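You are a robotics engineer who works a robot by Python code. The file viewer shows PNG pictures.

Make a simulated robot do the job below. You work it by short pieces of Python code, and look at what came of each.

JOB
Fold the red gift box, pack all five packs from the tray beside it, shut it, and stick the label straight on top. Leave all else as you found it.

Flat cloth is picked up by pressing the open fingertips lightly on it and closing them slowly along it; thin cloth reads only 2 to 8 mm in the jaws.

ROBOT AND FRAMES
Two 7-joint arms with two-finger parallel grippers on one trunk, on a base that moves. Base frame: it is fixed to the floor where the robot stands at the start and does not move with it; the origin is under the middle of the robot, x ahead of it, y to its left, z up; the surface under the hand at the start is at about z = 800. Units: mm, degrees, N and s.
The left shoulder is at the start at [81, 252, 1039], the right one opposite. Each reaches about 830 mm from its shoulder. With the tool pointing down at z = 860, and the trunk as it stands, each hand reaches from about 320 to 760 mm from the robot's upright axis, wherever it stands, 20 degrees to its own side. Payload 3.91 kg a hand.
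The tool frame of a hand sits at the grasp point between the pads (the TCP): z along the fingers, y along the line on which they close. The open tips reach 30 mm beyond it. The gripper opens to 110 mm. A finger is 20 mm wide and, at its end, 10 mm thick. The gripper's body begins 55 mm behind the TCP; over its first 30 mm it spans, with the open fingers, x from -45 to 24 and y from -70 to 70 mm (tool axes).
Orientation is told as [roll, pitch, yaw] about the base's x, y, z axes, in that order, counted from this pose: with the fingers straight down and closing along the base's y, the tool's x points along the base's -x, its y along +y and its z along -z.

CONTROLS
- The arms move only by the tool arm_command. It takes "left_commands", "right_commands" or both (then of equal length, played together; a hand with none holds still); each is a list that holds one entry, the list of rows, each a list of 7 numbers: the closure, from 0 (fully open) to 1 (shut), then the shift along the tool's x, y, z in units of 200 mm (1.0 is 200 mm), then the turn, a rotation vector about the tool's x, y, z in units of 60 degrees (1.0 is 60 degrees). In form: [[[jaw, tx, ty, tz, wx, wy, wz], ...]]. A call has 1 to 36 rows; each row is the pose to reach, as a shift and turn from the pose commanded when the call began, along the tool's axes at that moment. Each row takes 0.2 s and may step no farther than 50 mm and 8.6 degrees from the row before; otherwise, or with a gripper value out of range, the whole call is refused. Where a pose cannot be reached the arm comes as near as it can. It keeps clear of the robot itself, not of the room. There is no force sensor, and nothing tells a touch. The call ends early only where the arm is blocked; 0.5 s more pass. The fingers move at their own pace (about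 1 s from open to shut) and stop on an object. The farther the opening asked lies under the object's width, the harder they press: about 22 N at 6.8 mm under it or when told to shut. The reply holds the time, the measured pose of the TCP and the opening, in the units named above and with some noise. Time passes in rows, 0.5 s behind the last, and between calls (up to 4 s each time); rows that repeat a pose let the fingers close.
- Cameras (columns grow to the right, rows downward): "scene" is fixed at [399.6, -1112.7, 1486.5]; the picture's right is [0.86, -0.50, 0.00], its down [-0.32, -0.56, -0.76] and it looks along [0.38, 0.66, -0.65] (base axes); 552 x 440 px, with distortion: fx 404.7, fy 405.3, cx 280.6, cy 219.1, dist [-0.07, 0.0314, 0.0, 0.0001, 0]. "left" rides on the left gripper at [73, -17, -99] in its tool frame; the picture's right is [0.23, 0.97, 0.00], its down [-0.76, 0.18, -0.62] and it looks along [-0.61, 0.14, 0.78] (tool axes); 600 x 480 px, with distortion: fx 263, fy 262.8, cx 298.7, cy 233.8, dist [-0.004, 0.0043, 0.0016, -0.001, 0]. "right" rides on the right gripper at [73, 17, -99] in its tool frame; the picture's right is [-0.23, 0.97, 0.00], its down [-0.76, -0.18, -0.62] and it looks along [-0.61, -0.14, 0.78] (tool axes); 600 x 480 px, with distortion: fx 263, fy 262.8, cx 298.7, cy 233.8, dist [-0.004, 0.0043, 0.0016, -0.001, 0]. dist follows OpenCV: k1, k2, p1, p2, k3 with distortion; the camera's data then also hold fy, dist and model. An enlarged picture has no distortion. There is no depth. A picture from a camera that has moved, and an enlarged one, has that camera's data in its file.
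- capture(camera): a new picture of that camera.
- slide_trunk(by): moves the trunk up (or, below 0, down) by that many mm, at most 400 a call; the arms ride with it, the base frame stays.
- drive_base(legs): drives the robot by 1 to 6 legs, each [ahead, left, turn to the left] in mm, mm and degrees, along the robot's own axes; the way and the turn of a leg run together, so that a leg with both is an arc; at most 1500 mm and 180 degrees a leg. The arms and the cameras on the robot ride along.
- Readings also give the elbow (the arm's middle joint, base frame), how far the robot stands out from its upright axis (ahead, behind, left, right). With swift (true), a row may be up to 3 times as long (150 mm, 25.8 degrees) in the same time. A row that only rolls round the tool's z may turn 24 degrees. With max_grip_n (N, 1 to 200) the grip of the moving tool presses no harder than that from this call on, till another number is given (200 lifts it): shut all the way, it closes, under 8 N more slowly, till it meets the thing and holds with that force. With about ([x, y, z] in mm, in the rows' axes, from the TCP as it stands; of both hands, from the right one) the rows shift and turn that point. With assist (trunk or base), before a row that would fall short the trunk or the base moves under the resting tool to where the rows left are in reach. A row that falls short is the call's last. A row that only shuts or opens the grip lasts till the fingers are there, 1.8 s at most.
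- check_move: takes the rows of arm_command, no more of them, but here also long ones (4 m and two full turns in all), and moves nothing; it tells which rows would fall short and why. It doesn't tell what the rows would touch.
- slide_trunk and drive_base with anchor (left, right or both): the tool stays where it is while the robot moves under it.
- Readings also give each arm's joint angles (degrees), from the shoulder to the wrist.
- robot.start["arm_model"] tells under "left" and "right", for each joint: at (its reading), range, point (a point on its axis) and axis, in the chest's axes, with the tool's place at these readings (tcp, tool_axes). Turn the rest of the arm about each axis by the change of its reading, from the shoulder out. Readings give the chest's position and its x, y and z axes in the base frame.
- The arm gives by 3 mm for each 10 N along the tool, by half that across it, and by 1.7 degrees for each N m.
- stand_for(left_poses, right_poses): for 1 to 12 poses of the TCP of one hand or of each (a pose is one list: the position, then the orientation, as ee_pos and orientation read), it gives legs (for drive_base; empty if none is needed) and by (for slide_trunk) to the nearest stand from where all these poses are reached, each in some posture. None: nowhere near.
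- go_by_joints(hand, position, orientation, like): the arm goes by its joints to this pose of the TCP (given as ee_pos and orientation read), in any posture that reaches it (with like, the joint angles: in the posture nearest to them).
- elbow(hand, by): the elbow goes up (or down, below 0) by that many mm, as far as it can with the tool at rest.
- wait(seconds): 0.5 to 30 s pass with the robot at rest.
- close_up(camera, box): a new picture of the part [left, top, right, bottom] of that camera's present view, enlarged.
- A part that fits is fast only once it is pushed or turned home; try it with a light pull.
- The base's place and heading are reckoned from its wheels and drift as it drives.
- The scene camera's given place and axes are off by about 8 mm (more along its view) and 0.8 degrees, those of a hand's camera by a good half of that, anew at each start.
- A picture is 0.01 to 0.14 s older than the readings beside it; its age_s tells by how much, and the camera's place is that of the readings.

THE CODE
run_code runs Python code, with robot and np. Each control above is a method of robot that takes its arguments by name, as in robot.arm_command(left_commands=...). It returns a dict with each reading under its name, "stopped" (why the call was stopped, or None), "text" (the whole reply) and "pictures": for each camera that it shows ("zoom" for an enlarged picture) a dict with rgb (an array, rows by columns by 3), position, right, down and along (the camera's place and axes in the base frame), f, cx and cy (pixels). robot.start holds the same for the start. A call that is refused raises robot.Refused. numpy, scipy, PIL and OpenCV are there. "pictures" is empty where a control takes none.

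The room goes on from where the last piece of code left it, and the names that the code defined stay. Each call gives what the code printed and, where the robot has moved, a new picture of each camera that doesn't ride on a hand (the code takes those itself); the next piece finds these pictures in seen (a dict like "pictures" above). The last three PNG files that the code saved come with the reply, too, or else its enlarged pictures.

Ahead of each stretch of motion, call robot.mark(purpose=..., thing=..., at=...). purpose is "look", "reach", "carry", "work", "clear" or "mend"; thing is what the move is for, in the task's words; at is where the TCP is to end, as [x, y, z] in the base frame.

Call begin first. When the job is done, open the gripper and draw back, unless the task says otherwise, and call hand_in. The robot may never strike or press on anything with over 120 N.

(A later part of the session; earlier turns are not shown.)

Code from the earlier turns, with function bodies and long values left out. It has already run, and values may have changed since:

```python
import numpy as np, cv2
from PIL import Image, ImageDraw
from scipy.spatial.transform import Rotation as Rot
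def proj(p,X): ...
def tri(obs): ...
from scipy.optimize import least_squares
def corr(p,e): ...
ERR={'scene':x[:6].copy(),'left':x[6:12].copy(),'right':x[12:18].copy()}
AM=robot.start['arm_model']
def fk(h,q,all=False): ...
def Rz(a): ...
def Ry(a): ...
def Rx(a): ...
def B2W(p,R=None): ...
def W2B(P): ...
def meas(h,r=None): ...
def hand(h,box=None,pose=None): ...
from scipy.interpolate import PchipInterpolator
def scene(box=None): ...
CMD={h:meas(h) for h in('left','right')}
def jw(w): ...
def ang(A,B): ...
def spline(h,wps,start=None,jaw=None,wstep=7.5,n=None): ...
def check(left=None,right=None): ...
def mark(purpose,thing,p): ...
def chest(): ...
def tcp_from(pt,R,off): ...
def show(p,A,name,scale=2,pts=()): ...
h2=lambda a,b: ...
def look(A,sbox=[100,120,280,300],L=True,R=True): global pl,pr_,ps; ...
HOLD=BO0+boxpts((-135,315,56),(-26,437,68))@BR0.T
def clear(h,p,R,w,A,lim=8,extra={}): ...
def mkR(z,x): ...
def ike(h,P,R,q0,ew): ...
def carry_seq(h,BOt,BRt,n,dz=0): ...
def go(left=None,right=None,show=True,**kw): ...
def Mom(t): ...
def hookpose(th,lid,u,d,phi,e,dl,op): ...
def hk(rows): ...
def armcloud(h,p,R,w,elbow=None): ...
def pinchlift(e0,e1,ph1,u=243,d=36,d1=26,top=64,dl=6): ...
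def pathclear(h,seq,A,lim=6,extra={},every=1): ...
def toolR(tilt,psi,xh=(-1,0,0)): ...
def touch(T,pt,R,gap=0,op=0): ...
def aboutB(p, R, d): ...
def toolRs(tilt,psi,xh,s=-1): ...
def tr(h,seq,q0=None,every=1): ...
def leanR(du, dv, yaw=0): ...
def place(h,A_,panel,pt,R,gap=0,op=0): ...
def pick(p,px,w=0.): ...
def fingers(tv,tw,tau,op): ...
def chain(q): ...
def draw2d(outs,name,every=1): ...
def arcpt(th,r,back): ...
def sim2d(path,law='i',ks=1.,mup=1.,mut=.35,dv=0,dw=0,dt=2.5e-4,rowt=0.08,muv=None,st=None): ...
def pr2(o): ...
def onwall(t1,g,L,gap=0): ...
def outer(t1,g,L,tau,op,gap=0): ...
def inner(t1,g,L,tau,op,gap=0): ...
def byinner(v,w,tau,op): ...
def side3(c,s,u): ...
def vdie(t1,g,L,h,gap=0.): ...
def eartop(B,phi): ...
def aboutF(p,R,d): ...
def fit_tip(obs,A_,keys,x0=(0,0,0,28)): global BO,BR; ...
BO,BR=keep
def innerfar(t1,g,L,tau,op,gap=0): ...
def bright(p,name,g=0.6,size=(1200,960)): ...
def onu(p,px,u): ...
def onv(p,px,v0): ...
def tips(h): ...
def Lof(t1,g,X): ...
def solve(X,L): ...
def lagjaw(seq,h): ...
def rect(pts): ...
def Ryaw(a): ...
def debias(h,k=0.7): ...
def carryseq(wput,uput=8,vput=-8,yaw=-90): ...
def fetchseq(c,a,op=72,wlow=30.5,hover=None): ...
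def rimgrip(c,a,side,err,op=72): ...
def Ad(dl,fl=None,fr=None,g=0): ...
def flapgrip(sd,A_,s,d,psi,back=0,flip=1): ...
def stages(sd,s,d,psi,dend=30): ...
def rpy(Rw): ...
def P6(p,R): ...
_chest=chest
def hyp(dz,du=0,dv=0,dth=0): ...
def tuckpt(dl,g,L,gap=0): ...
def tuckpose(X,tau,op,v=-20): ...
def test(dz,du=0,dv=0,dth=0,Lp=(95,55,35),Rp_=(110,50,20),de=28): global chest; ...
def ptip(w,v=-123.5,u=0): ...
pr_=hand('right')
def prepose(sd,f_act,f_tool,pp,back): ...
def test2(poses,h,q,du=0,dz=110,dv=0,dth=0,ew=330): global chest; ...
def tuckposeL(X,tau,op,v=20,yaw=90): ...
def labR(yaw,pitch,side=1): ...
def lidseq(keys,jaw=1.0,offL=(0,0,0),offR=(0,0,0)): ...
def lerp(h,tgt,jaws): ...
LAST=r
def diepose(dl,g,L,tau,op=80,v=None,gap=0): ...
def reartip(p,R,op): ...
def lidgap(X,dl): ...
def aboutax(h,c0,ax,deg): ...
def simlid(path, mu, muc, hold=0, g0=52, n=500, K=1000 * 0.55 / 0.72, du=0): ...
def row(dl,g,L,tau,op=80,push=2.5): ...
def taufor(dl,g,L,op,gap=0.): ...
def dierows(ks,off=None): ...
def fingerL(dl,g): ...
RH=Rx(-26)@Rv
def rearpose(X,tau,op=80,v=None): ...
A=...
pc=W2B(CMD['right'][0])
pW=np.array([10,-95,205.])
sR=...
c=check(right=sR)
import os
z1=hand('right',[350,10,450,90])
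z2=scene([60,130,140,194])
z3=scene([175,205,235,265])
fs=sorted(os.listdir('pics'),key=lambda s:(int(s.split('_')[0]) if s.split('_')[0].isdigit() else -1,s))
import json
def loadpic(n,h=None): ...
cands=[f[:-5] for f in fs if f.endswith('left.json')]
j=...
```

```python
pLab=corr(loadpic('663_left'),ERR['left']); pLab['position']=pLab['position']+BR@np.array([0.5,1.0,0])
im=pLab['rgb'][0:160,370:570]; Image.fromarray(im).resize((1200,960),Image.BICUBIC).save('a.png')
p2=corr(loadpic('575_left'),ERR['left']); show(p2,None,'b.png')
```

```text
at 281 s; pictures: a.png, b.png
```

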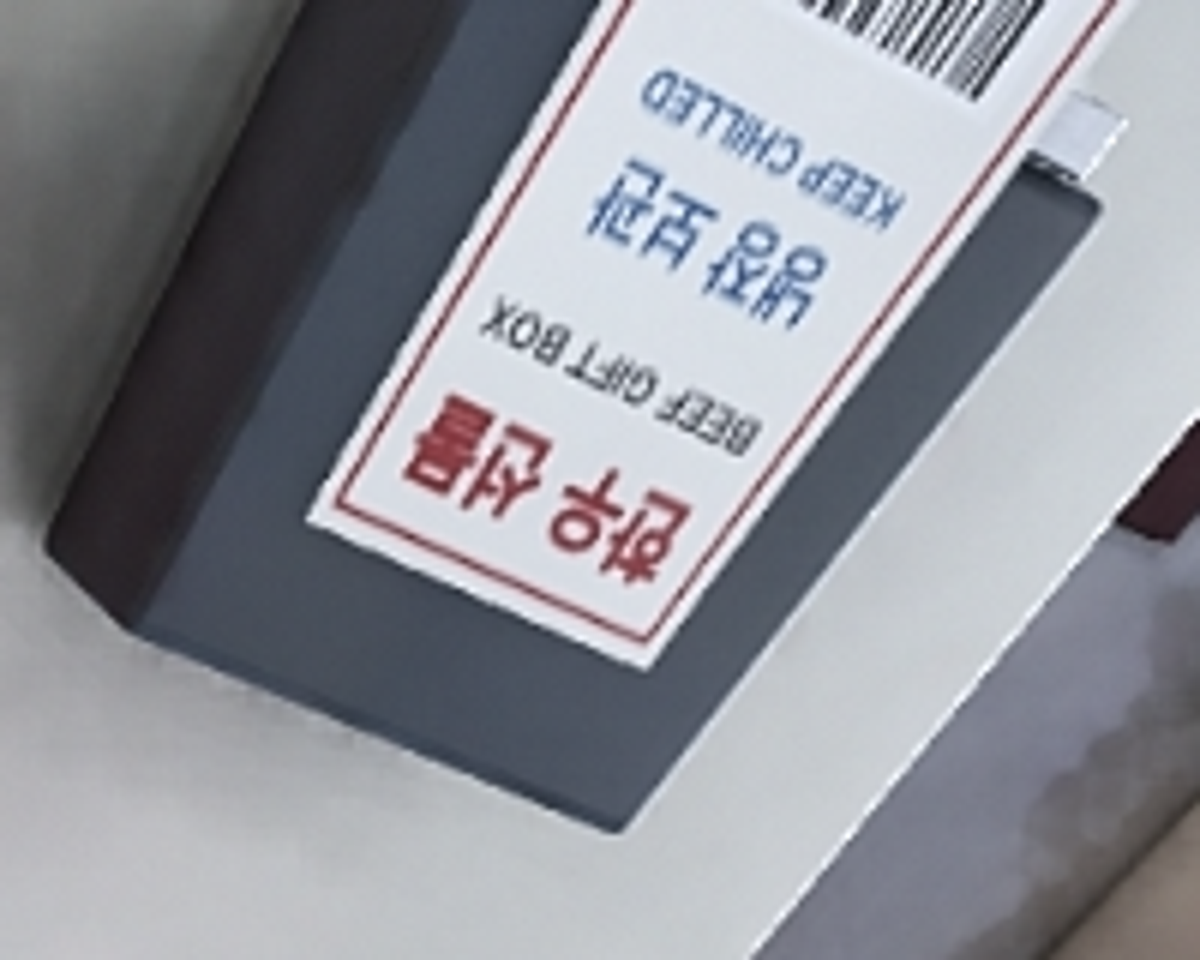

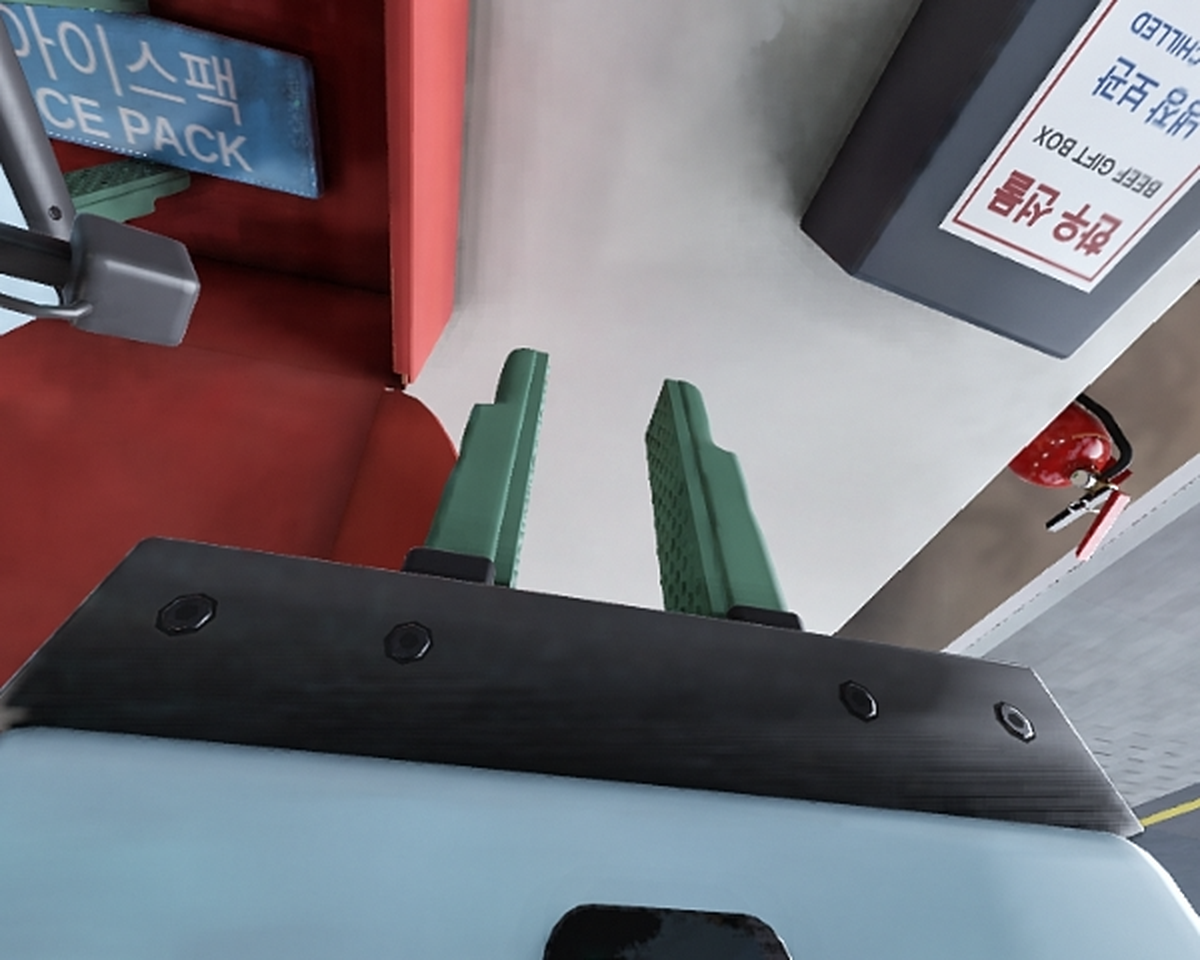

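```python
zL=z2
c6=lambda x,y:np.array([370+(x+.5)/6-.5,(y+.5)/6-.5])
pairs={'far right':((305,520),(819,353)),'far left':((650,671),(690,218)),'strip front left':((1130,121),(272,331)),'holder far left':((620,836),(770,157)),'holder far right':((130,630),(974,355)),'holder near left':((1103,207),(305,303))}
LP={}
for k,(a,b) in pairs.items():
    X,res=tri([(pLab,c6(*a)),(zL,np.array(h2(*b)))]); LP[k]=W2B(X); print(k,LP[k].round(1),res)
wl=(LP['far right'][2]+LP['far left'][2])/2
LC=np.array([pick(zL,h2(*b),wl) for b in[(177,387),(690,218),(819,353),(295,535)]]); print(LC.round(1)); print(rect(LC))
for b in[(432,520),(466,512),(272,331),(485,518)]: print(pick(zL,h2(*b),wl-1).round(1))
print(((HOLD-BO)@BR).min(0),((HOLD-BO)@BR).max(0))
pf=scene(); show(pf,None,'a.png')
```

```text
far right [-36.4 327.4  74.8] [0.1, 0.1]
far left [-27.5 404.2  74.4] [0.4, 0.4]
strip front left [-115.9  426.3   73.3] [0.3, 0.3]
holder far left [  1.2 419.7  72.7] [0.5, 0.5]
holder far right [-11.8 305.   73. ] [0.1, 0.1]
holder near left [-105.9  430.3   74.6] [0.1, 0.1]
[[-141.3  415.4   74.6]
 [ -27.3  403.5   74.6]
 [ -36.2  327.7   74.6]
 [-149.6  339.3   74.6]]
(array([-88.6, 371.5]), 114.3, 76.4, 174.1)
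[-126.4  325.9   73.6]
[-119.9  323.7   73.6]
[-115.9  425.4   73.6]
[-118.2  318.6   73.6]
[-121.82  298.59   56.  ] [ -3.8  428.58  68.  ]
at 281 s; pictures: a.png
```

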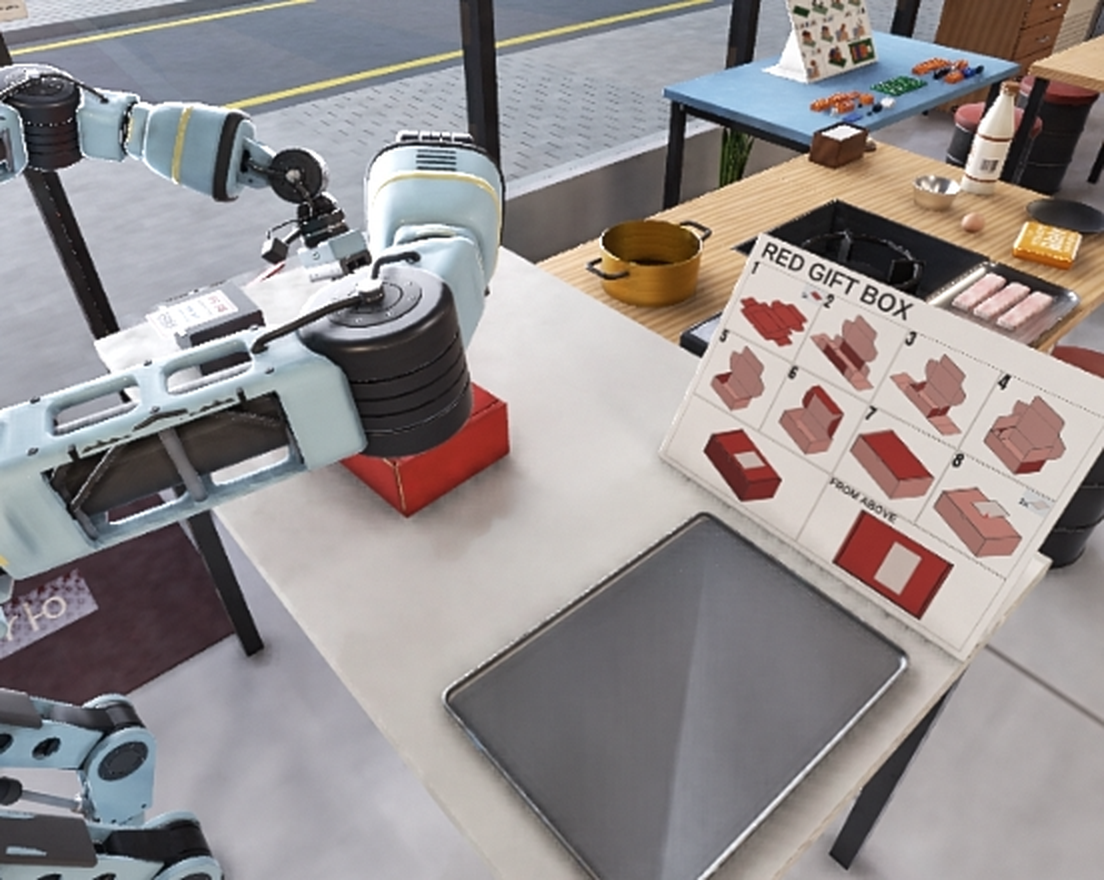

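```python
print('table corner',pick(pf,h2(97,343),0).round(0),'front edge',pick(pf,h2(330,660),0).round(0),'left edge',pick(pf,h2(250,290),0).round(0))
print('wall foot (right cam)',[pick(pr_,h2(*p),-800).round(0).tolist() for p in[(905,520),(1040,512),(1190,690)]])
print('wall foot (scene)',[pick(pf,h2(*p),-800).round(0).tolist() for p in[(520,270),(60,375),(110,345)]])
cp,cR=chest(); print('shoulder',W2B(cp+cR@fk('left',np.array(LAST['left_joint angles']),True)[2][1]))
HF=mkR((1,0,0),(0,-1,0))
def labpose(edge,yaw,pitch,gy,depth=17,back=0):
    """edge: middle of the label's near edge; gy: yaw of the tool against the label"""
    Q=Rz(yaw)@Ry(pitch); R=Q@Rz(gy)@HF; tip=np.array(edge,float)+Q@np.array([depth,0,0]); return tip-(30+back)*R[:,2],R
E0=(LC[0]+LC[3])/2; print(E0)
def ikall(h,p,R,seeds,ew):
    for q0 in seeds:
        q,e1,e2=ike(h,*B2W(p,R),np.array(q0,float),ew); el=W2B(cp+cR@fk(h,q,True)[2][3]); print('  ',np.round(p),q.round(0),round(e1,1),round(e2,1),'elb',el.round(0))
for gy in(0,-15,-25):
    print('gy',gy)
    for ew in(330,250,150):
        ikall('left',*labpose(E0,-6,4,gy,back=45),[[97,90,-131,125,-74,-49,-129]],ew); ikall('left',*labpose(E0,-6,4,gy),[[97,90,-131,125,-74,-49,-129]],ew)
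        ikall('left',*labpose((-55,0,97),0,7.5,gy),[[94,8,-115,110,-16,-100,-159]],ew)
```

```text
table corner [-195.  534.    0.] front edge [-259. -230.    0.] left edge [ 59. 505.   0.]
wall foot (right cam) [[-798.0, 1546.0, -800.0], [-1272.0, 1619.0, -800.0], [-3037.0, 4022.0, -800.0]]
wall foot (scene) [[1425.0, 1321.0, -800.0], [-81.0, 1899.0, -800.0], [107.0, 1954.0, -800.0]]
shoulder [-479.96  273.41  364.55]
[-145.49  377.35   74.59]
gy 0
   [-203.  383.   79.] [  95.   85. -146.  132.  -76.  -78. -135.] 0.0 0.0 elb [-425.  601.  327.]
   [-158.  379.   75.] [ 101.   80. -146.  129.  -68.  -76. -135.] 0.0 0.0 elb [-393.  593.  324.]
   [-68.   0.  99.] [ 111.   -4. -134.  107.   10. -109. -133.] 0.0 0.0 elb [-154.  206.  329.]
   [-203.  383.   79.] [ -37.   57.    4.  132.  -86.  -40. -142.] 0.0 0.0 elb [-603.  563.  251.]
   [-158.  379.   75.] [ -22.   68.   -9.  129.  -76.  -47. -145.] 0.0 0.0 elb [-532.  584.  252.]
   [-68.   0.  99.] [  96.    7. -118.  107.  -11. -109. -154.] 0.0 0.0 elb [-166.  267.  250.]
   [-203.  383.   79.] [ -29.   23.   17.  132. -127.   -4. -115.] 0.0 0.0 elb [-692.  429.  158.]
   [-158.  379.   75.] [ -21.   34.   10.  129.  -72.  -12. -165.] 0.0 0.0 elb [-639.  476.  152.]
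   [-68.   0.  99.] [  80.   13. -102.  107.  -28. -103. -171.] 0.0 0.0 elb [-205.  300.  176.]
gy -15
   [-198.  402.   78.] [ 103.   97. -146.  124.  -98.  -56. -115.] 0.0 0.0 elb [-486.  607.  345.]
   [-157.  386.   75.] [  90.   89. -130.  122.  -89.  -56. -119.] 0.0 0.0 elb [-441.  604.  336.]
   [-67.   8.  99.] [ 112.    6. -136.  114.   -9.  -99. -136.] 0.0 0.0 elb [-148.  263.  330.]
   [-198.  402.   78.] [ 103.   97. -146.  124.  -98.  -56. -115.] 0.0 0.0 elb [-486.  607.  345.]
   [-157.  386.   75.] [  59.   89.  -99.  122.  -89.  -56. -119.] 0.1 0.0 elb [-442.  604.  335.]
   [-67.   8.  99.] [  96.   17. -118.  114.  -23.  -93. -156.] 0.0 0.0 elb [-171.  327.  250.]
   [-198.  402.   78.] [ 103.   97. -146.  124.  -98.  -56. -115.] 0.1 0.0 elb [-486.  607.  345.]
   [-157.  386.   75.] [ -24.   43.   15.  122. -163.  -11.  -65.] 0.0 0.0 elb [-620.  518.  185.]
   [-67.   8.  99.] [  79.   23. -101.  114.  -33.  -85. -171.] 0.0 0.0 elb [-215.  358.  179.]
gy -25
   [-193.  414.   78.] [ 109.  101. -146.  117. -117.  -49.  -95.] 0.0 0.0 elb [-504.  606.  344.]
   [-154.  391.   75.] [ 110.   92. -146.  117. -106.  -50. -102.] 0.0 0.0 elb [-452.  605.  339.]
   [-65.  13.  98.] [ 112.   13. -137.  116.  -20.  -89. -137.] 0.0 0.0 elb [-149.  303.  330.]
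   [-193.  414.   78.] [ 109.  101. -146.  117. -117.  -49.  -95.] 0.0 0.0 elb [-504.  606.  344.]
   [-154.  391.   75.] [ 110.   92. -146.  117. -106.  -50. -102.] 0.0 0.0 elb [-452.  605.  339.]
   [-65.  13.  98.] [  95.   25. -118.  116.  -30.  -79. -156.] 0.0 0.0 elb [-181.  368.  250.]
   [-193.  414.   78.] [ 109.  101. -146.  117. -117.  -49.  -95.] 0.0 0.0 elb [-504.  606.  344.]
   [-154.  391.   75.] [ 110.   92. -146.  117. -106.  -50. -102.] 0.0 0.0 elb [-452.  605.  339.]
   [-65.  13.  98.] [  77.   30.  -97.  116.  -36.  -70. -171.] 0.0 0.0 elb [-230.  396.  179.]
at 281 s; pictures: none, as the robot has not moved
```

```python
GY=-12
hx=np.array([np.cos(np.radians(-6)),np.sin(np.radians(-6)),0]); hy=np.array([-hx[1],hx[0],0])
HC=np.array([[-116,371,0]])+np.array([a*hx+b*hy+[0,0,c] for a in np.linspace(-6,112,16) for b in np.linspace(-58,58,16) for c in(20,45,60,74)])
LCl=np.array([E0+a*hx+b*hy for a in np.linspace(0,114,24) for b in np.linspace(-38,38,16)])
EX={'hold':HC,'label':LCl}
def fkB(h,q):
    cp,cR=chest(); p,r,pts=fk(h,np.array(q,float),True); return W2B(cp+cR@p),BR.T@cR@r,W2B(cp+cR@pts[3])
q0=np.array(LAST['left_joint angles']); print(fkB('left',q0)[0].round(1),W2B(meas('left')[0]).round(1))
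pP,RP=labpose(E0,-6,4,GY,back=45)
p3=pP+[-5,0,45]; R3=Rz(-6)@Ry(16)@Rz(GY)@HF
q3,e1,e2=ike('left',*B2W(p3,R3),np.array([103,92,-140,128,-90,-56,-120.]),335); print(q3.round(0),e1,e2)
q1,e1,e2=ike('left',*B2W(np.array([52,175,165.]),RH),q0,390); print(q1.round(0),e1,e2)
for t in np.linspace(0,1,9):
    p,R,el=fkB('left',q1+(q3-q1)*t); print(p.round(0),R[:,2].round(2),R[:,0].round(2),el.round(0),clear('left',p,R,20,A,40,EX))
```

```text
[ 55.6 142.7 109.4] [ 55.9 143.4 109.3]
[ 116.  121. -139.  139.  -80.  -18. -131.] 0.0005479981966248918 0.0004000081360528275
[ 121.   39. -107.   79.  -61.   63. -145.] 9.390164716230705e-05 2.5363095508889294e-05
[ 52. 175. 165.] [-0.   -0.44 -0.9 ] [-1. -0. -0.] [-191.  440.  390.] {}
[ 44. 233. 135.] [ 0.11 -0.47 -0.87] [-0.99 -0.14 -0.05] [-226.  489.  381.] {}
[ 22. 285. 109.] [ 0.22 -0.5  -0.84] [-0.96 -0.27 -0.09] [-268.  532.  372.] {'tip/holder': 29.9, 'tip/hold': 26.3, 'fing/holder': 29.8, 'fing/hold': 24.1}
[ -9. 327.  88.] [ 0.33 -0.52 -0.78] [-0.91 -0.4  -0.12] [-318.  566.  363.] {'tip/holder': -5.3, 'tip/hold': -5.7, 'tip/label': 12.6, 'fing/holder': -1.2, 'fing/hold': -4.0, 'fing/label': 5.8, 'clamp/holder': 31.2, 'clamp/hold': 25.1, 'clamp/label': 24.6, 'body/holder': 19.5, 'body/hold': 13.7, 'body/label': 13.0}
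[-48. 358.  75.] [ 0.45 -0.53 -0.72] [-0.84 -0.54 -0.12] [-373.  590.  355.] {'tip/table': 38.8, 'tip/holder': -5.9, 'tip/hold': -5.0, 'tip/label': -6.0, 'fing/holder': -8.7, 'fing/hold': -7.5, 'fing/label': -6.1, 'clamp/holder': 12.9, 'clamp/hold': 6.7, 'clamp/label': 6.1, 'body/holder': -1.6, 'body/hold': -5.7, 'body/label': -1.0, 'block/holder': 36.9, 'block/hold': 30.9, 'block/label': 31.3}
[-90. 378.  71.] [ 0.57 -0.53 -0.63] [-0.74 -0.66 -0.11] [-432.  604.  348.] {'tip/table': 36.1, 'tip/holder': -5.6, 'tip/hold': -6.0, 'tip/label': -6.1, 'fing/holder': -8.6, 'fing/hold': -8.0, 'fing/label': -9.0, 'clamp/holder': 6.6, 'clamp/hold': 0.9, 'clamp/label': -1.7, 'body/holder': 16.4, 'body/hold': 10.3, 'body/label': 2.8, 'block/holder': 26.9, 'block/hold': 21.2, 'block/label': 29.8}
[-131.  389.   78.] [ 0.69 -0.5  -0.53] [-0.62 -0.78 -0.08] [-493.  607.  343.] {'tip/holder': -3.4, 'tip/hold': -3.2, 'tip/label': -4.3, 'fing/holder': 9.5, 'fing/hold': 7.7, 'fing/label': -4.2, 'clamp/label': 22.8, 'body/label': 35.8}
[-170.  395.   96.] [ 0.81 -0.42 -0.4 ] [-0.47 -0.88 -0.02] [-553.  598.  338.] {'tip/holder': 28.7, 'tip/hold': 23.4, 'tip/label': 0.6, 'fing/label': 22.8}
[-205.  399.  124.] [ 0.91 -0.31 -0.27] [-0.3  -0.95  0.06] [-612.  579.  336.] {}
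at 281 s; pictures: none, as the robot has not moved
```

```python
C0=_chest()
def hyp2(du=0,dv=0,dz=0):
    cp,cR=C0; hd=LAST['robot x, y, heading'][2]; Hd=Rz(hd)
    return cp+Hd@np.array([du-dz*0.2,dv,dz*0.98]),Hd@Ry(-dz*0.06)@Hd.T@cR
def test3(poses,h,q,ew,**k):
    global chest
    chest=lambda:hyp2(**k)
    try:
        for p,R in poses:
            q,e1,e2=ike(h,*B2W(p,R),np.array(q,float),ew); cp,cR=chest(); el=W2B(cp+cR@fk(h,q,True)[2][3])
            print('  ',h[0],np.round(p),q.round(0),round(e1,1),round(e2,1),'elb',el.round(0))
    finally: chest=_chest
PL=[(p3,R3),(pP,RP),labpose(E0,-6,4,GY),labpose(E0+[-30,0,50],-6,4,GY),labpose((-110,190,140),-3,5,GY),labpose((-55,0,97),0,7.5,GY),labpose((-55,0,97),0,7.5,GY,back=50)]
PR=[(tcp_from((u,0,82),Ry(-t)@Ryaw(90),(0,0,30)),Ry(-t)@Ryaw(90)) for u,t in[(52,0),(52,15),(-40,0)]]
for k in[dict(),dict(dz=85),dict(du=-110),dict(du=-110,dv=50),dict(du=-160,dv=60)]:
    print(k); test3(PL,'left',[103,85,-135,125,-85,-50,-125.],320,**k); test3(PR,'right',LAST['right_joint angles'],380,**k)
```

```text
{}
   l [-205.  399.  124.] [ 121.  124. -141.  139.  -78.  -14. -134.] 0.0 0.0 elb [-625.  571.  321.]
   l [-200.  399.   79.] [ 101.   95. -146.  126.  -93.  -59. -120.] 0.0 0.0 elb [-477.  607.  344.]
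   l [-157.  385.   75.] [  85.   88. -126.  124.  -84.  -59. -123.] 0.0 0.0 elb [-437.  603.  333.]
   l [-187.  385.  125.] [ 114.  107. -146.  134.  -90.  -43. -125.] 0.0 0.0 elb [-540.  601.  340.]
   l [-122.  197.  141.] [ 108.   50. -140.  141.  -42.  -91. -151.] 0.0 0.0 elb [-239.  500.  320.]
   l [-67.   6.  99.] [ 110.    5. -133.  113.   -7. -101. -138.] 0.0 0.0 elb [-149.  261.  319.]
   l [-116.   17.  105.] [ 110.    3. -136.  121.   -6. -111. -136.] 0.0 0.0 elb [-150.  247.  320.]
   r [ 52.   0. 112.] [ 119.   -7. -120.   45.  116.  -73.  -47.] 0.0 0.0 elb [-184. -184.  379.]
   r [ 44.   0. 111.] [ 119.    2. -111.   68.   88.  -65.  -26.] 0.0 0.0 elb [-181. -239.  380.]
   r [-40.   0. 112.] [ 118.    7. -107.   79.   97.  -75.  -23.] 0.0 0.0 elb [-182. -263.  380.]
{'dz': 85}
   l [-205.  399.  124.] [  98.   93. -146.  125.  -82.  -49. -123.] 0.0 0.0 elb [-478.  607.  425.]
   l [-200.  399.   79.] [ -20.   67.  -22.  110. -107.  -46. -114.] 0.0 0.0 elb [-540.  581.  325.]
   l [-157.  385.   75.] [   3.   71.  -44.  107.  -98.  -48. -118.] 0.0 0.0 elb [-490.  582.  319.]
   l [-187.  385.  125.] [ -31.   61.   -2.  119. -107.  -32. -117.] 0.0 0.0 elb [-582.  571.  321.]
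   l [-122.  197.  141.] [  76.   53. -118.  125.  -53.  -79. -153.] 0.0 0.0 elb [-301.  511.  316.]
   l [-67.   6.  99.] [  89.    8. -131.   97.  -20.  -93. -141.] 0.0 0.0 elb [-189.  276.  319.]
   l [-116.   17.  105.] [  90.    7. -134.  106.  -19. -103. -140.] 0.0 0.0 elb [-188.  272.  320.]
   r [ 52.   0. 112.] [  96.  -19. -109.   12.  102.  -75.  -62.] 0.1 0.0 elb [-226. -114.  374.]
   r [ 44.   0. 111.] [  98.   -0. -102.   56.   74.  -66.  -32.] 0.0 0.0 elb [-204. -220.  380.]
   r [-40.   0. 112.] [  98.    5. -100.   69.   83.  -76.  -28.] 0.0 0.0 elb [-205. -249.  380.]
{'du': -110}
   l [-205.  399.  124.] [ 132.   99. -146.  128.  -53.  -24. -144.] 0.0 0.0 elb [-595.  613.  329.]
   l [-200.  399.   79.] [  89.   84. -121.  117.  -79.  -52. -120.] 0.0 0.0 elb [-519.  605.  325.]
   l [-157.  385.   75.] [  98.   77. -127.  112.  -73.  -52. -120.] 0.0 0.0 elb [-478.  592.  319.]
   l [-187.  385.  125.] [  68.   88.  -91.  123.  -72.  -44. -127.] 0.0 0.0 elb [-539.  609.  334.]
   l [-122.  197.  141.] [ 107.   51. -124.  124.  -34.  -71. -150.] 0.0 0.0 elb [-347.  505.  319.]
   l [-67.   6.  99.] [ 109.    8. -129.   95.   -8.  -80. -140.] 0.0 0.0 elb [-259.  284.  320.]
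   l [-116.   17.  105.] [ 110.   10. -129.  106.   -9.  -89. -142.] 0.0 0.0 elb [-259.  295.  320.]
   r [ 52.   0. 112.] [108. -17. -95.  11.  91. -72. -66.] 33.5 11.8 elb [-308. -118.  332.]
   r [ 44.   0. 111.] [108. -18. -97.  11.  86. -67. -63.] 9.2 3.1 elb [-312. -110.  327.]
   r [-40.   0. 112.] [ 120.  -12. -131.   35.  129.  -72.  -55.] 0.0 0.0 elb [-298. -152.  378.]
{'du': -110, 'dv': 50}
   l [-205.  399.  124.] [  90.   89. -110.  133.  -47.  -38. -148.] 0.0 0.0 elb [-539.  660.  342.]
   l [-200.  399.   79.] [  98.   77. -133.  122.  -70.  -59. -129.] 0.0 0.0 elb [-477.  643.  319.]
   l [-157.  385.   75.] [ 104.   69. -137.  116.  -64.  -60. -128.] 0.0 0.0 elb [-433.  624.  320.]
   l [-187.  385.  125.] [  88.   82. -113.  128.  -63.  -51. -138.] 0.0 0.0 elb [-503.  651.  322.]
   l [-122.  197.  141.] [ 108.   40. -125.  123.  -28.  -79. -150.] 0.0 0.0 elb [-308.  509.  320.]
   l [-67.   6.  99.] [ 109.   -0. -129.   88.   -3.  -80. -140.] 0.0 0.0 elb [-259.  284.  320.]
   l [-116.   17.  105.] [ 110.    2. -129.   99.   -4.  -89. -141.] 0.0 0.0 elb [-257.  295.  320.]
   r [ 52.   0. 112.] [109. -13. -96.  11.  93. -75. -70.] 25.3 9.0 elb [-299.  -90.  332.]
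   r [ 44.   0. 111.] [ 113.  -16. -146.   14.  140.  -63.  -68.] 0.5 0.2 elb [-299.  -88.  337.]
   r [-40.   0. 112.] [ 119.   -0. -119.   48.  114.  -73.  -51.] 0.0 0.0 elb [-287. -167.  381.]
{'du': -160, 'dv': 60}
   l [-205.  399.  124.] [  83.   82.  -97.  127.  -38.  -36. -153.] 0.0 0.0 elb [-552.  664.  323.]
   l [-200.  399.   79.] [ 103.   70. -134.  116.  -64.  -59. -128.] 0.0 0.0 elb [-485.  638.  318.]
   l [-157.  385.   75.] [ 106.   62. -135.  110.  -59.  -59. -125.] 0.0 0.0 elb [-447.  616.  320.]
   l [-187.  385.  125.] [  99.   74. -119.  122.  -57.  -50. -138.] 0.0 0.0 elb [-508.  649.  321.]
   l [-122.  197.  141.] [ 108.   37. -122.  113.  -25.  -72. -149.] 0.0 0.0 elb [-347.  505.  320.]
   l [-67.   6.  99.] [ 110.   -4. -131.   76.   -1.  -70. -138.] 0.0 0.0 elb [-312.  276.  319.]
   l [-116.   17.  105.] [ 109.    0. -128.   88.   -3.  -80. -141.] 0.0 0.0 elb [-308.  299.  320.]
   r [ 52.   0. 112.] [109. -11. -97.  11.  93. -68. -72.] 47.3 16.2 elb [-346.  -88.  331.]
   r [ 44.   0. 111.] [108. -12. -98.  11.  89. -61. -69.] 22.7 7.3 elb [-347.  -82.  326.]
   r [-40.   0. 112.] [ 109.  -13. -100.   11.   97.  -82.  -70.] 4.6 1.7 elb [-348.  -78.  332.]
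at 281 s; pictures: none, as the robot has not moved
```

```python
def ikj(h,p,R,q0,wq=0.05):
    cp,cR=chest(); P,Rw=B2W(p,R); Pc=cR.T@(P-cp); Rc=cR.T@Rw; rg=np.array(AM[h]['range']); q0=np.clip(q0,rg[:,0]+2,rg[:,1]-2)
    def f(q):
        a,r=fk(h,q); return np.r_[a-Pc,np.degrees(Rot.from_matrix(r@Rc.T).as_rotvec())*3,(q-q0)*wq]
    s=least_squares(f,q0,bounds=(rg[:,0]+1.5,rg[:,1]-1.5)); e=f(s.x); return s.x,np.linalg.norm(e[:3]),np.linalg.norm(e[3:6])/3
GY=-8
pP,RP=labpose(E0,-6,4,GY,back=48); pP=pP+[0,0,3]
qP,e1,e2=ikj('left',pP,RP,np.array([100,88,-138,128,-85,-65,-127.])); print(qP.round(0),e1,e2)
qa,_,_=ikj('left',np.array([45,170,150.]),RH,q0); print(qa.round(0))
# crossing posture: wrist straight
def f(x):
    q=np.r_[x[:4],-62,0,-140]; return np.r_[fkB('left',q)[0]-[-75,225,165],(x[0]-118)*.3]
qb=np.r_[least_squares(f,[118,70,-120,120]).x,-62,0,-140]; print(qb.round(0),fkB('left',qb))
def f(x):
    q=np.r_[x[:4],-72,-40,-134]; return np.r_[fkB('left',q)[0]-[-185,325,125],(x[0]-108)*.3]
qc=np.r_[least_squares(f,[108,85,-130,130]).x,-72,-40,-134]; print(qc.round(0),fkB('left',qc))
Q=np.array([q0,qa,qb,qc,qP]); ts=np.array([0,2.2,10,16,21.]); fq=PchipInterpolator(ts,Q)
rowsB=[fkB('left',fq(t)) for t in np.arange(1,22)]
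prev=(W2B(CMD['left'][0]),BR.T@CMD['left'][1])
for t,(p,R,el) in enumerate(rowsB):
    print(t+1,p.round(0),R[:,2].round(2),round(np.linalg.norm(p-prev[0])),round(ang(R,prev[1]),1),fq(t+1).round(0),clear('left',p,R,30,A,25,EX)); prev=(p,R)
```

```text
[  95.   93. -143.  129.  -87.  -65. -126.] 0.004967964495157704 0.0012542055191586533
[ 123.   38. -112.   81.  -59.   58. -145.]
[ 118.   78. -120.  126.  -62.    0. -140.] (array([-75., 225., 165.]), array([[-0.84, -0.12,  0.53],
       [-0.53,  0.37, -0.76],
       [-0.1 , -0.92, -0.37]]), array([-360.66,  585.44,  356.3 ]))
[ 108.   99. -141.  141.  -72.  -40. -134.] (array([-185.,  325.,  125.]), array([[-0.37, -0.24,  0.9 ],
       [-0.92, -0.06, -0.39],
       [ 0.15, -0.97, -0.2 ]]), array([-493.55,  606.72,  345.19]))
1 [ 53. 155. 135.] [ 0.   -0.43 -0.9 ] 38 0.6 [ 121.   35. -112.   78.  -59.   57. -146.] {}
2 [ 47. 167. 150.] [ 0.   -0.44 -0.9 ] 20 0.4 [ 122.   38. -112.   80.  -59.   58. -145.] {}
3 [ 35. 179. 147.] [ 0.   -0.46 -0.89] 17 1.6 [ 122.   41. -112.   84.  -59.   57. -145.] {}
4 [ 22. 188. 143.] [ 0.03 -0.5  -0.86] 17 3.7 [ 122.   45. -112.   89.  -59.   53. -144.] {}
5 [  6. 194. 139.] [ 0.08 -0.57 -0.82] 17 5.7 [ 122.   51. -113.   95.  -59.   46. -143.] {}
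6 [-11. 198. 138.] [ 0.16 -0.64 -0.75] 18 7.3 [ 121.   56. -114.  102.  -60.   37. -143.] {}
7 [-29. 201. 141.] [ 0.25 -0.71 -0.66] 19 8.5 [ 120.   62. -116.  109.  -60.   27. -142.] {}
8 [-47. 205. 149.] [ 0.34 -0.76 -0.56] 20 9.0 [ 120.   68. -117.  116.  -61.   17. -141.] {}
9 [-63. 213. 158.] [ 0.44 -0.77 -0.45] 20 8.8 [ 119.   73. -119.  122.  -61.    8. -141.] {}
10 [-75. 225. 165.] [ 0.53 -0.76 -0.37] 18 7.9 [ 118.   78. -120.  126.  -62.    0. -140.] {}
11 [-89. 242. 164.] [ 0.61 -0.73 -0.31] 22 7.3 [ 117.   82. -123.  130.  -63.   -7. -139.] {}
12 [-110.  261.  155.] [ 0.69 -0.68 -0.27] 30 7.5 [ 116.   87. -127.  133.  -64.  -14. -138.] {}
13 [-133.  281.  143.] [ 0.75 -0.61 -0.25] 33 7.6 [ 114.   91. -131.  136.  -66.  -21. -137.] {}
14 [-157.  298.  134.] [ 0.81 -0.53 -0.23] 31 7.2 [ 112.   95. -135.  139.  -68.  -28. -136.] {}
15 [-175.  313.  127.] [ 0.86 -0.46 -0.22] 25 6.2 [ 110.   98. -139.  141.  -70.  -34. -135.] {}
16 [-185.  325.  125.] [ 0.9  -0.39 -0.2 ] 16 4.7 [ 108.   99. -141.  141.  -72.  -40. -134.] {}
17 [-189.  338.  123.] [ 0.93 -0.34 -0.17] 13 3.9 [ 106.   99. -141.  141.  -74.  -45. -133.] {'tip/label': 21.8}
18 [-193.  353.  117.] [ 0.95 -0.29 -0.14] 17 3.6 [ 103.   99. -142.  139.  -77.  -51. -131.] {'tip/label': 21.0}
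19 [-198.  369.  108.] [ 0.96 -0.25 -0.12] 19 3.1 [ 101.   98. -142.  137.  -80.  -56. -130.] {'tip/label': 22.7}
20 [-201.  384.   96.] [ 0.97 -0.23 -0.09] 19 2.8 [  98.   96. -143.  133.  -83.  -60. -128.] {}
21 [-204.  394.   82.] [ 0.97 -0.24 -0.07] 18 3.0 [  95.   93. -143.  129.  -87.  -65. -126.] {'body/table': 19.6}
at 281 s; pictures: none, as the robot has not moved
```

```python
tt=np.linspace(0,21,400); PP=[fkB('left',fq(t))[:2] for t in tt]
cost=np.r_[0,np.cumsum([max(np.linalg.norm(PP[i+1][0]-PP[i][0])/(16 if tt[i]<1.2 else 32),ang(PP[i+1][1],PP[i][1])/7.6) for i in range(399)])]
N=int(np.ceil(cost[-1])); tr=np.interp(np.linspace(0,cost[-1],N+1)[1:],cost,tt)
sL=[]
for t in tr:
    p,R,_=fkB('left',fq(t)); sL.append(B2W(p+[0,0,-4.0],R)+(jw(min(30,max(0,(t-2)*3))),))
print(N,[round(ang(a[1],b[1]),1) for a,b in zip([CMD['left']]+sL,sL)])
check(left=sL)
# probe of the end posture: roll both ways
for sg in(1,-1):
    ex=[(sL[-1][0],sL[-1][1]@Rz(sg*a),sL[-1][2]) for a in(20,40,60,80,100,120)]; check(left=sL+ex)
```

```text
19 [np.float64(0.6), np.float64(0.2), np.float64(1.0), np.float64(5.6), np.float64(7.2), np.float64(7.2), np.float64(7.2), np.float64(7.2), np.float64(7.2), np.float64(7.2), np.float64(7.2), np.float64(7.2), np.float64(7.2), np.float64(7.1), np.float64(7.2), np.float64(7.2), np.float64(6.9), np.float64(4.9), np.float64(4.6)]
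every row is in reach
left hand would fall short: row 22, 23, 24, 25 (row 22: joint 7 at its end (1 is at the shoulder); short by 0.0 mm and 13.0 degrees; another posture of the arm reaches the last pose; with assist the robot looks for a place from which the rows are in reach)
every row is in reach
at 281 s; pictures: scene
```

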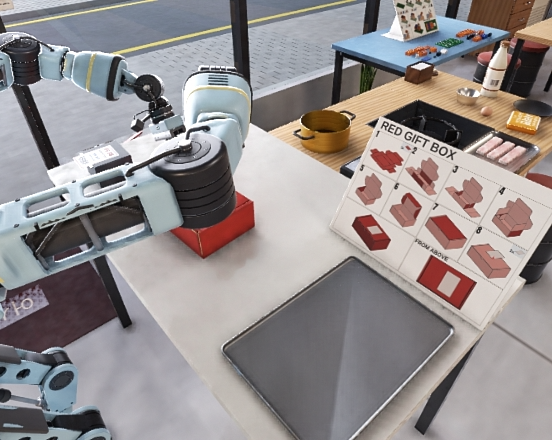

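```python
pG,RG=labpose(E0,-6,4,GY)
mark('reach','label',pG)
r=go(left=sL)
def showpts(p,name,polys,scale=2):
    im=Image.fromarray(p['rgb']).resize((p['rgb'].shape[1]*scale,p['rgb'].shape[0]*scale),Image.BICUBIC); im=np.array(im)
    for poly in polys:
        uv=(proj(p,np.array([B2W(a) for a in poly]))+.5)*scale-.5
        cv2.polylines(im,[np.round(uv*16).astype(np.int32)],True,(0,255,255),1,cv2.LINE_AA,4)
    Image.fromarray(im).save(name)
pl=hand('left'); showpts(pl,'a.png',[LC]); ps=scene([20,100,160,212]); showpts(ps,'b.png',[LC])
```

```text
["left joints allow a turn about the tool's z of: [40.0, -290.0]"]
left at [-203.3  397.3   80.8] err [0.8 2.9 2.9] rot [-0.5 -0.5 -0.3] w 30.2 q [  84.   92. -133.  128.  -87.  -66. -125.] elb [-458.  606.  345.]
right at [ 12.  -95.8 208.4] err [ 2.  -0.8  3.4] rot [ 0.  -0.4  0.3] w 50.4 q [120.  22. -94.  78. 102. -81. -40.] elb [-204. -350.  397.]
t 284.9 stopped None chest [117.4, -413.2, 1175.9]
at 285 s; pictures: scene, a.png, b.png
```

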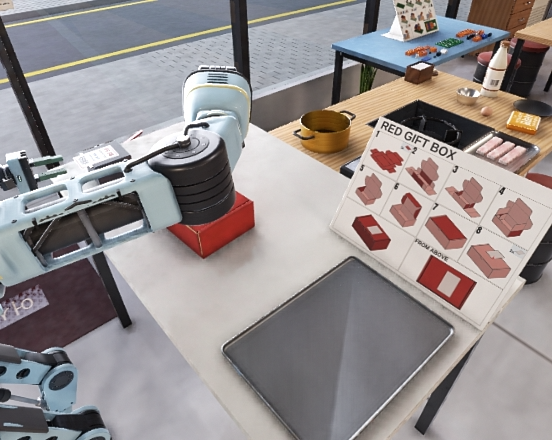

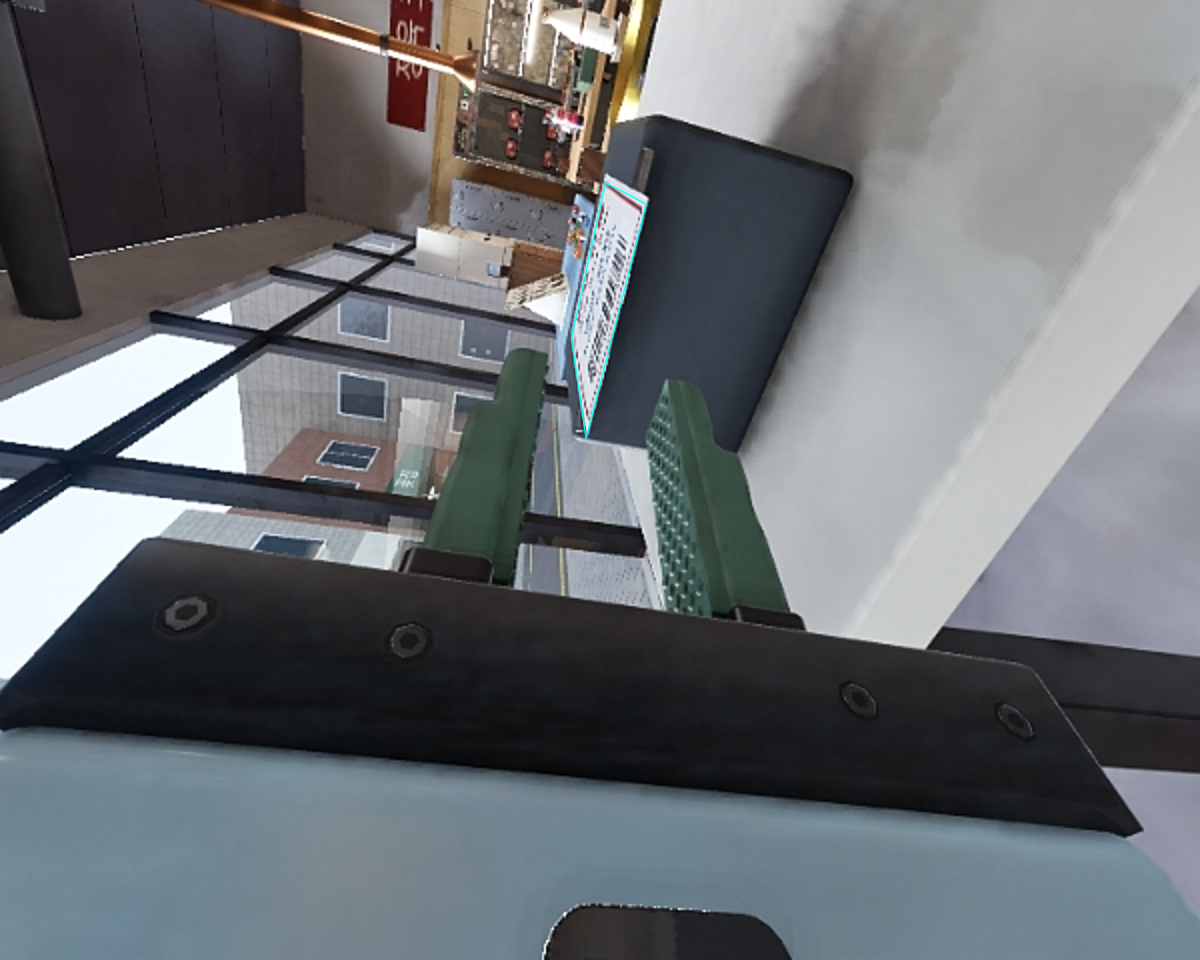

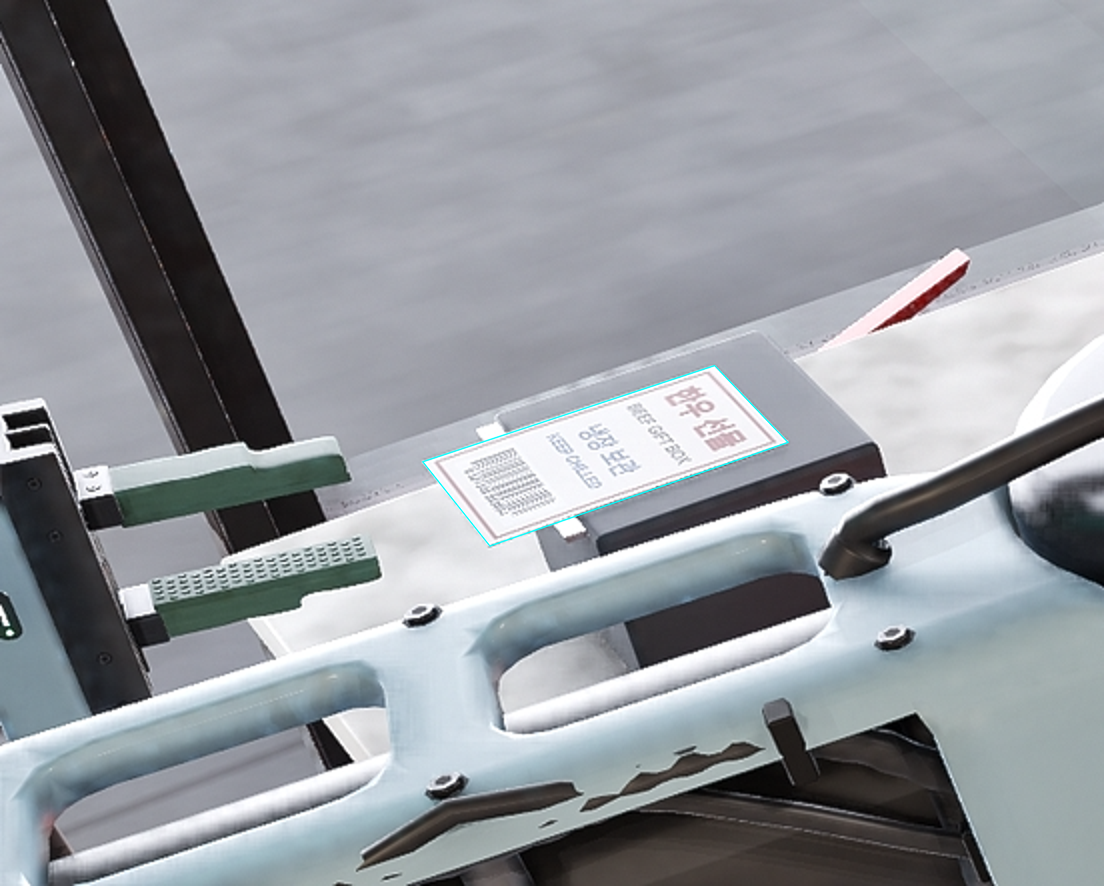

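```python
z1=hand('left',[260,65,360,145]); showpts(z1,'a.png',[LC])
z2=hand('left',[245,155,345,235]); showpts(z2,'b.png',[LC])
```

```text
at 285 s; pictures: a.png, b.png
```

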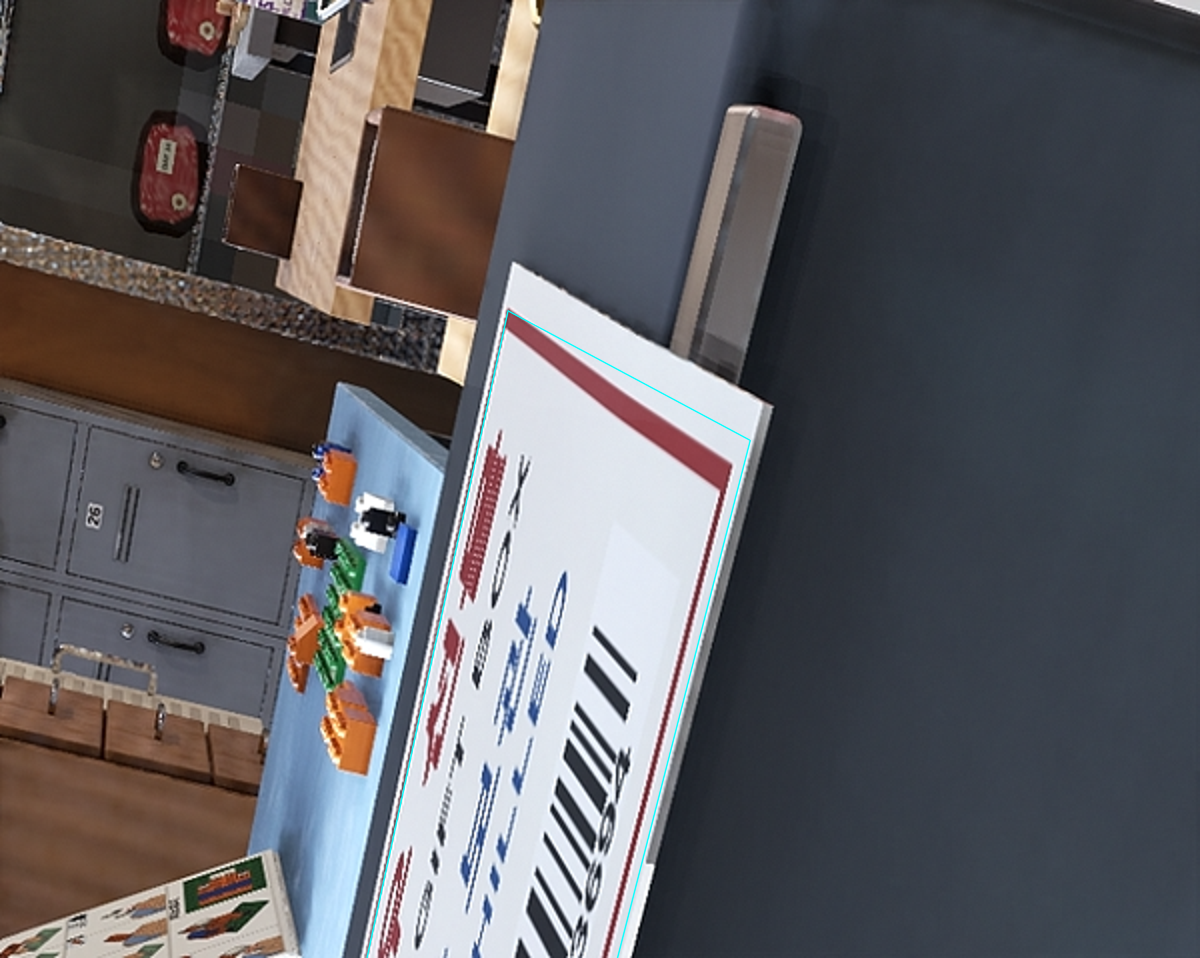

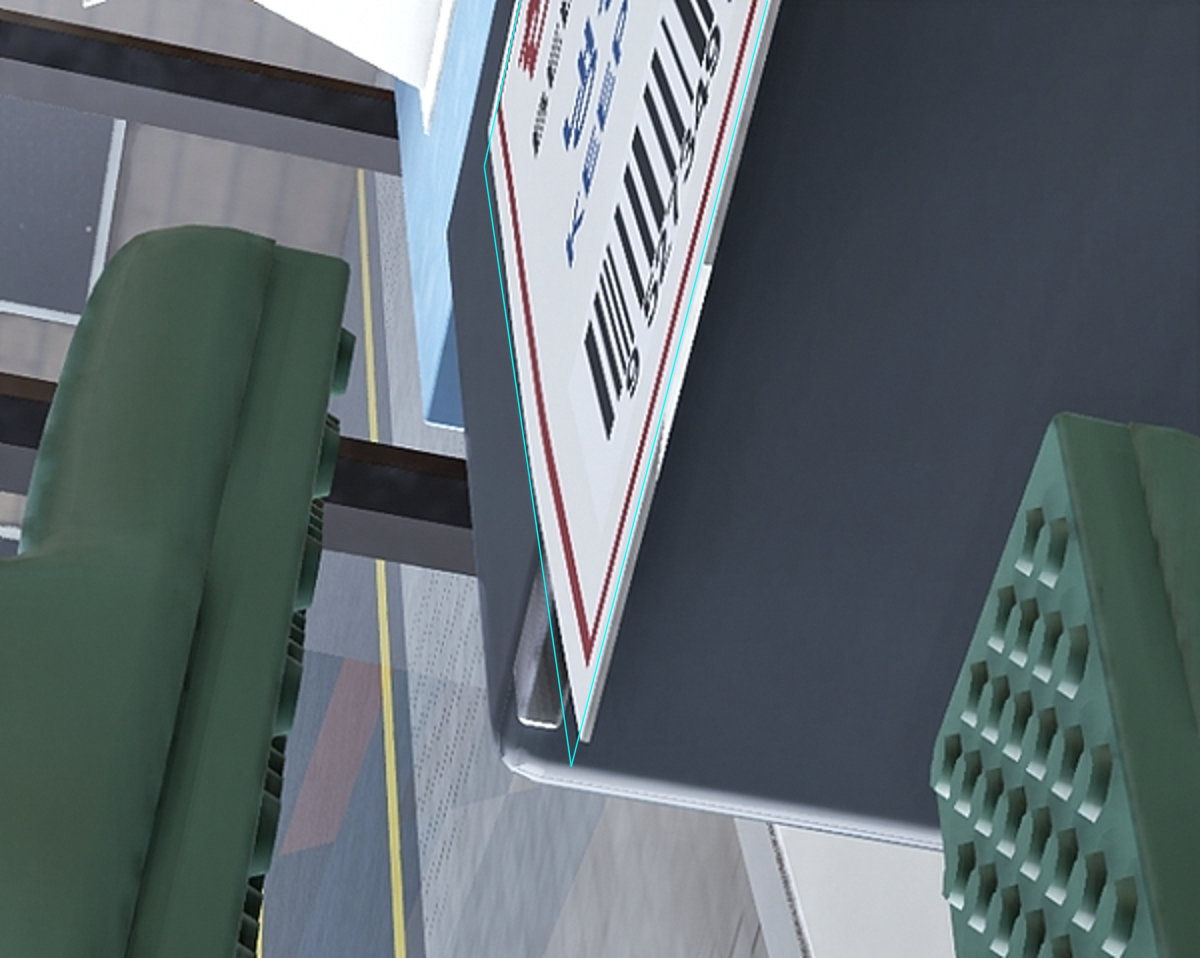

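```python
LW,LL=76.2,114.3
LOC=np.array([[0,LW/2,0],[LL,LW/2,0],[LL,-LW/2,0],[0,-LW/2,0]])   # near left, far left, far right, near right
def labcorners(x): return x[:3]+LOC@(Rz(x[3])@Ry(x[4])@Rx(x[5])).T
def fitlab(obs,x0,free=(0,1,2,3),prior=None):
    def f(y):
        x=np.array(x0,float); x[list(free)]=y; C=labcorners(x); r=[]
        for p,px,i,wt in obs:
            X=B2W(C[i]); r+=list(wt*(proj(p,X)[0]-px)/p['f']*np.linalg.norm(X-p['position']))
        return np.array(r)
    s=least_squares(f,np.array(x0,float)[list(free)]); x=np.array(x0,float); x[list(free)]=s.x; print('label',x.round(2),'res',f(s.x).round(1)); return x
o1=[(z1,h2(762,401),3,1),(z1,h2(513,262),2,1),(z2,h2(581,739),0,1),(z2,h2(488,133),1,1)]
o2=[(zL,h2(*b),i,0.3) for i,b in enumerate([(177,387),(690,218),(819,353),(295,535)])]
xa=fitlab(o1,[*E0,-6,0,0]); xb=fitlab(o1+o2,[*E0,-6,0,0])
print(pick(z1,h2(740,108),73.3).round(1), tips('left'))
```

```text
label [-146.7   375.48   74.88   -6.6     0.      0.  ] res [-0.1 -0.1  0.3  0.1 -0.3  0.   0.2 -0. ]
label [-146.33  375.51   74.92   -6.58    0.      0.  ] res [-0.3 -0.1  0.2  0.2 -0.4 -0.1  0.1 -0.   0.   0.2  0.1  0.4  0.2  0.4 -0.2  0.3]
[-117.   321.7   73.3] [array([-175.2,  389.9,   63.9]), array([-173.4,  389.9,   94.1])]
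at 285 s; pictures: none, as the robot has not moved
```

```python
XL=xb.copy(); E0=XL[:3]-[0.15,0,0.25]; YL=XL[3]; LC=labcorners(XL)
pG,RG=labpose(E0,YL,1,GY,depth=16.5)
bias=np.array([0.5,2.0,2.9]); rb=Rot.from_rotvec(np.radians([0.4,0.45,0.25])).as_matrix()
sL=spline('left',[(pG-22*RG[:,2]-bias,rb@RG,jw(24),16),(pG-bias,rb@RG,jw(16),10)])
print(len(sL)); c=check(left=sL)
if 'every row' in c['text']:
    r=go(left=sL); print('want',pG.round(1),tips('left'))
    z1=hand('left',[220,100,420,260]); showpts(z1,'a.png',[LC]); ps=scene([50,130,130,194]); showpts(ps,'b.png',[LC])
```

```text
4
every row is in reach
["left joints allow a turn about the tool's z of: [40.0, -300.0]"]
left at [-157.2  380.2   75.2] err [2.4 1.  3.2] rot [-0.1 -0.3  0.1] w 16.1 q [  80.   85. -124.  124.  -81.  -67. -128.] elb [-422.  601.  326.]
right at [ 11.8 -95.8 208.8] err [ 1.8 -0.8  3.8] rot [ 0.  -0.4  0.3] w 50.4 q [120.  22. -94.  78. 102. -81. -39.] elb [-204. -346.  397.]
t 286.1 stopped None chest [115.4, -413.9, 1173.9]
want [-159.1  381.2   74.9] [array([-128.3,  372.9,   66.5]), array([-128. ,  372.8,   82.6])]
at 286 s; pictures: scene, a.png, b.png
```

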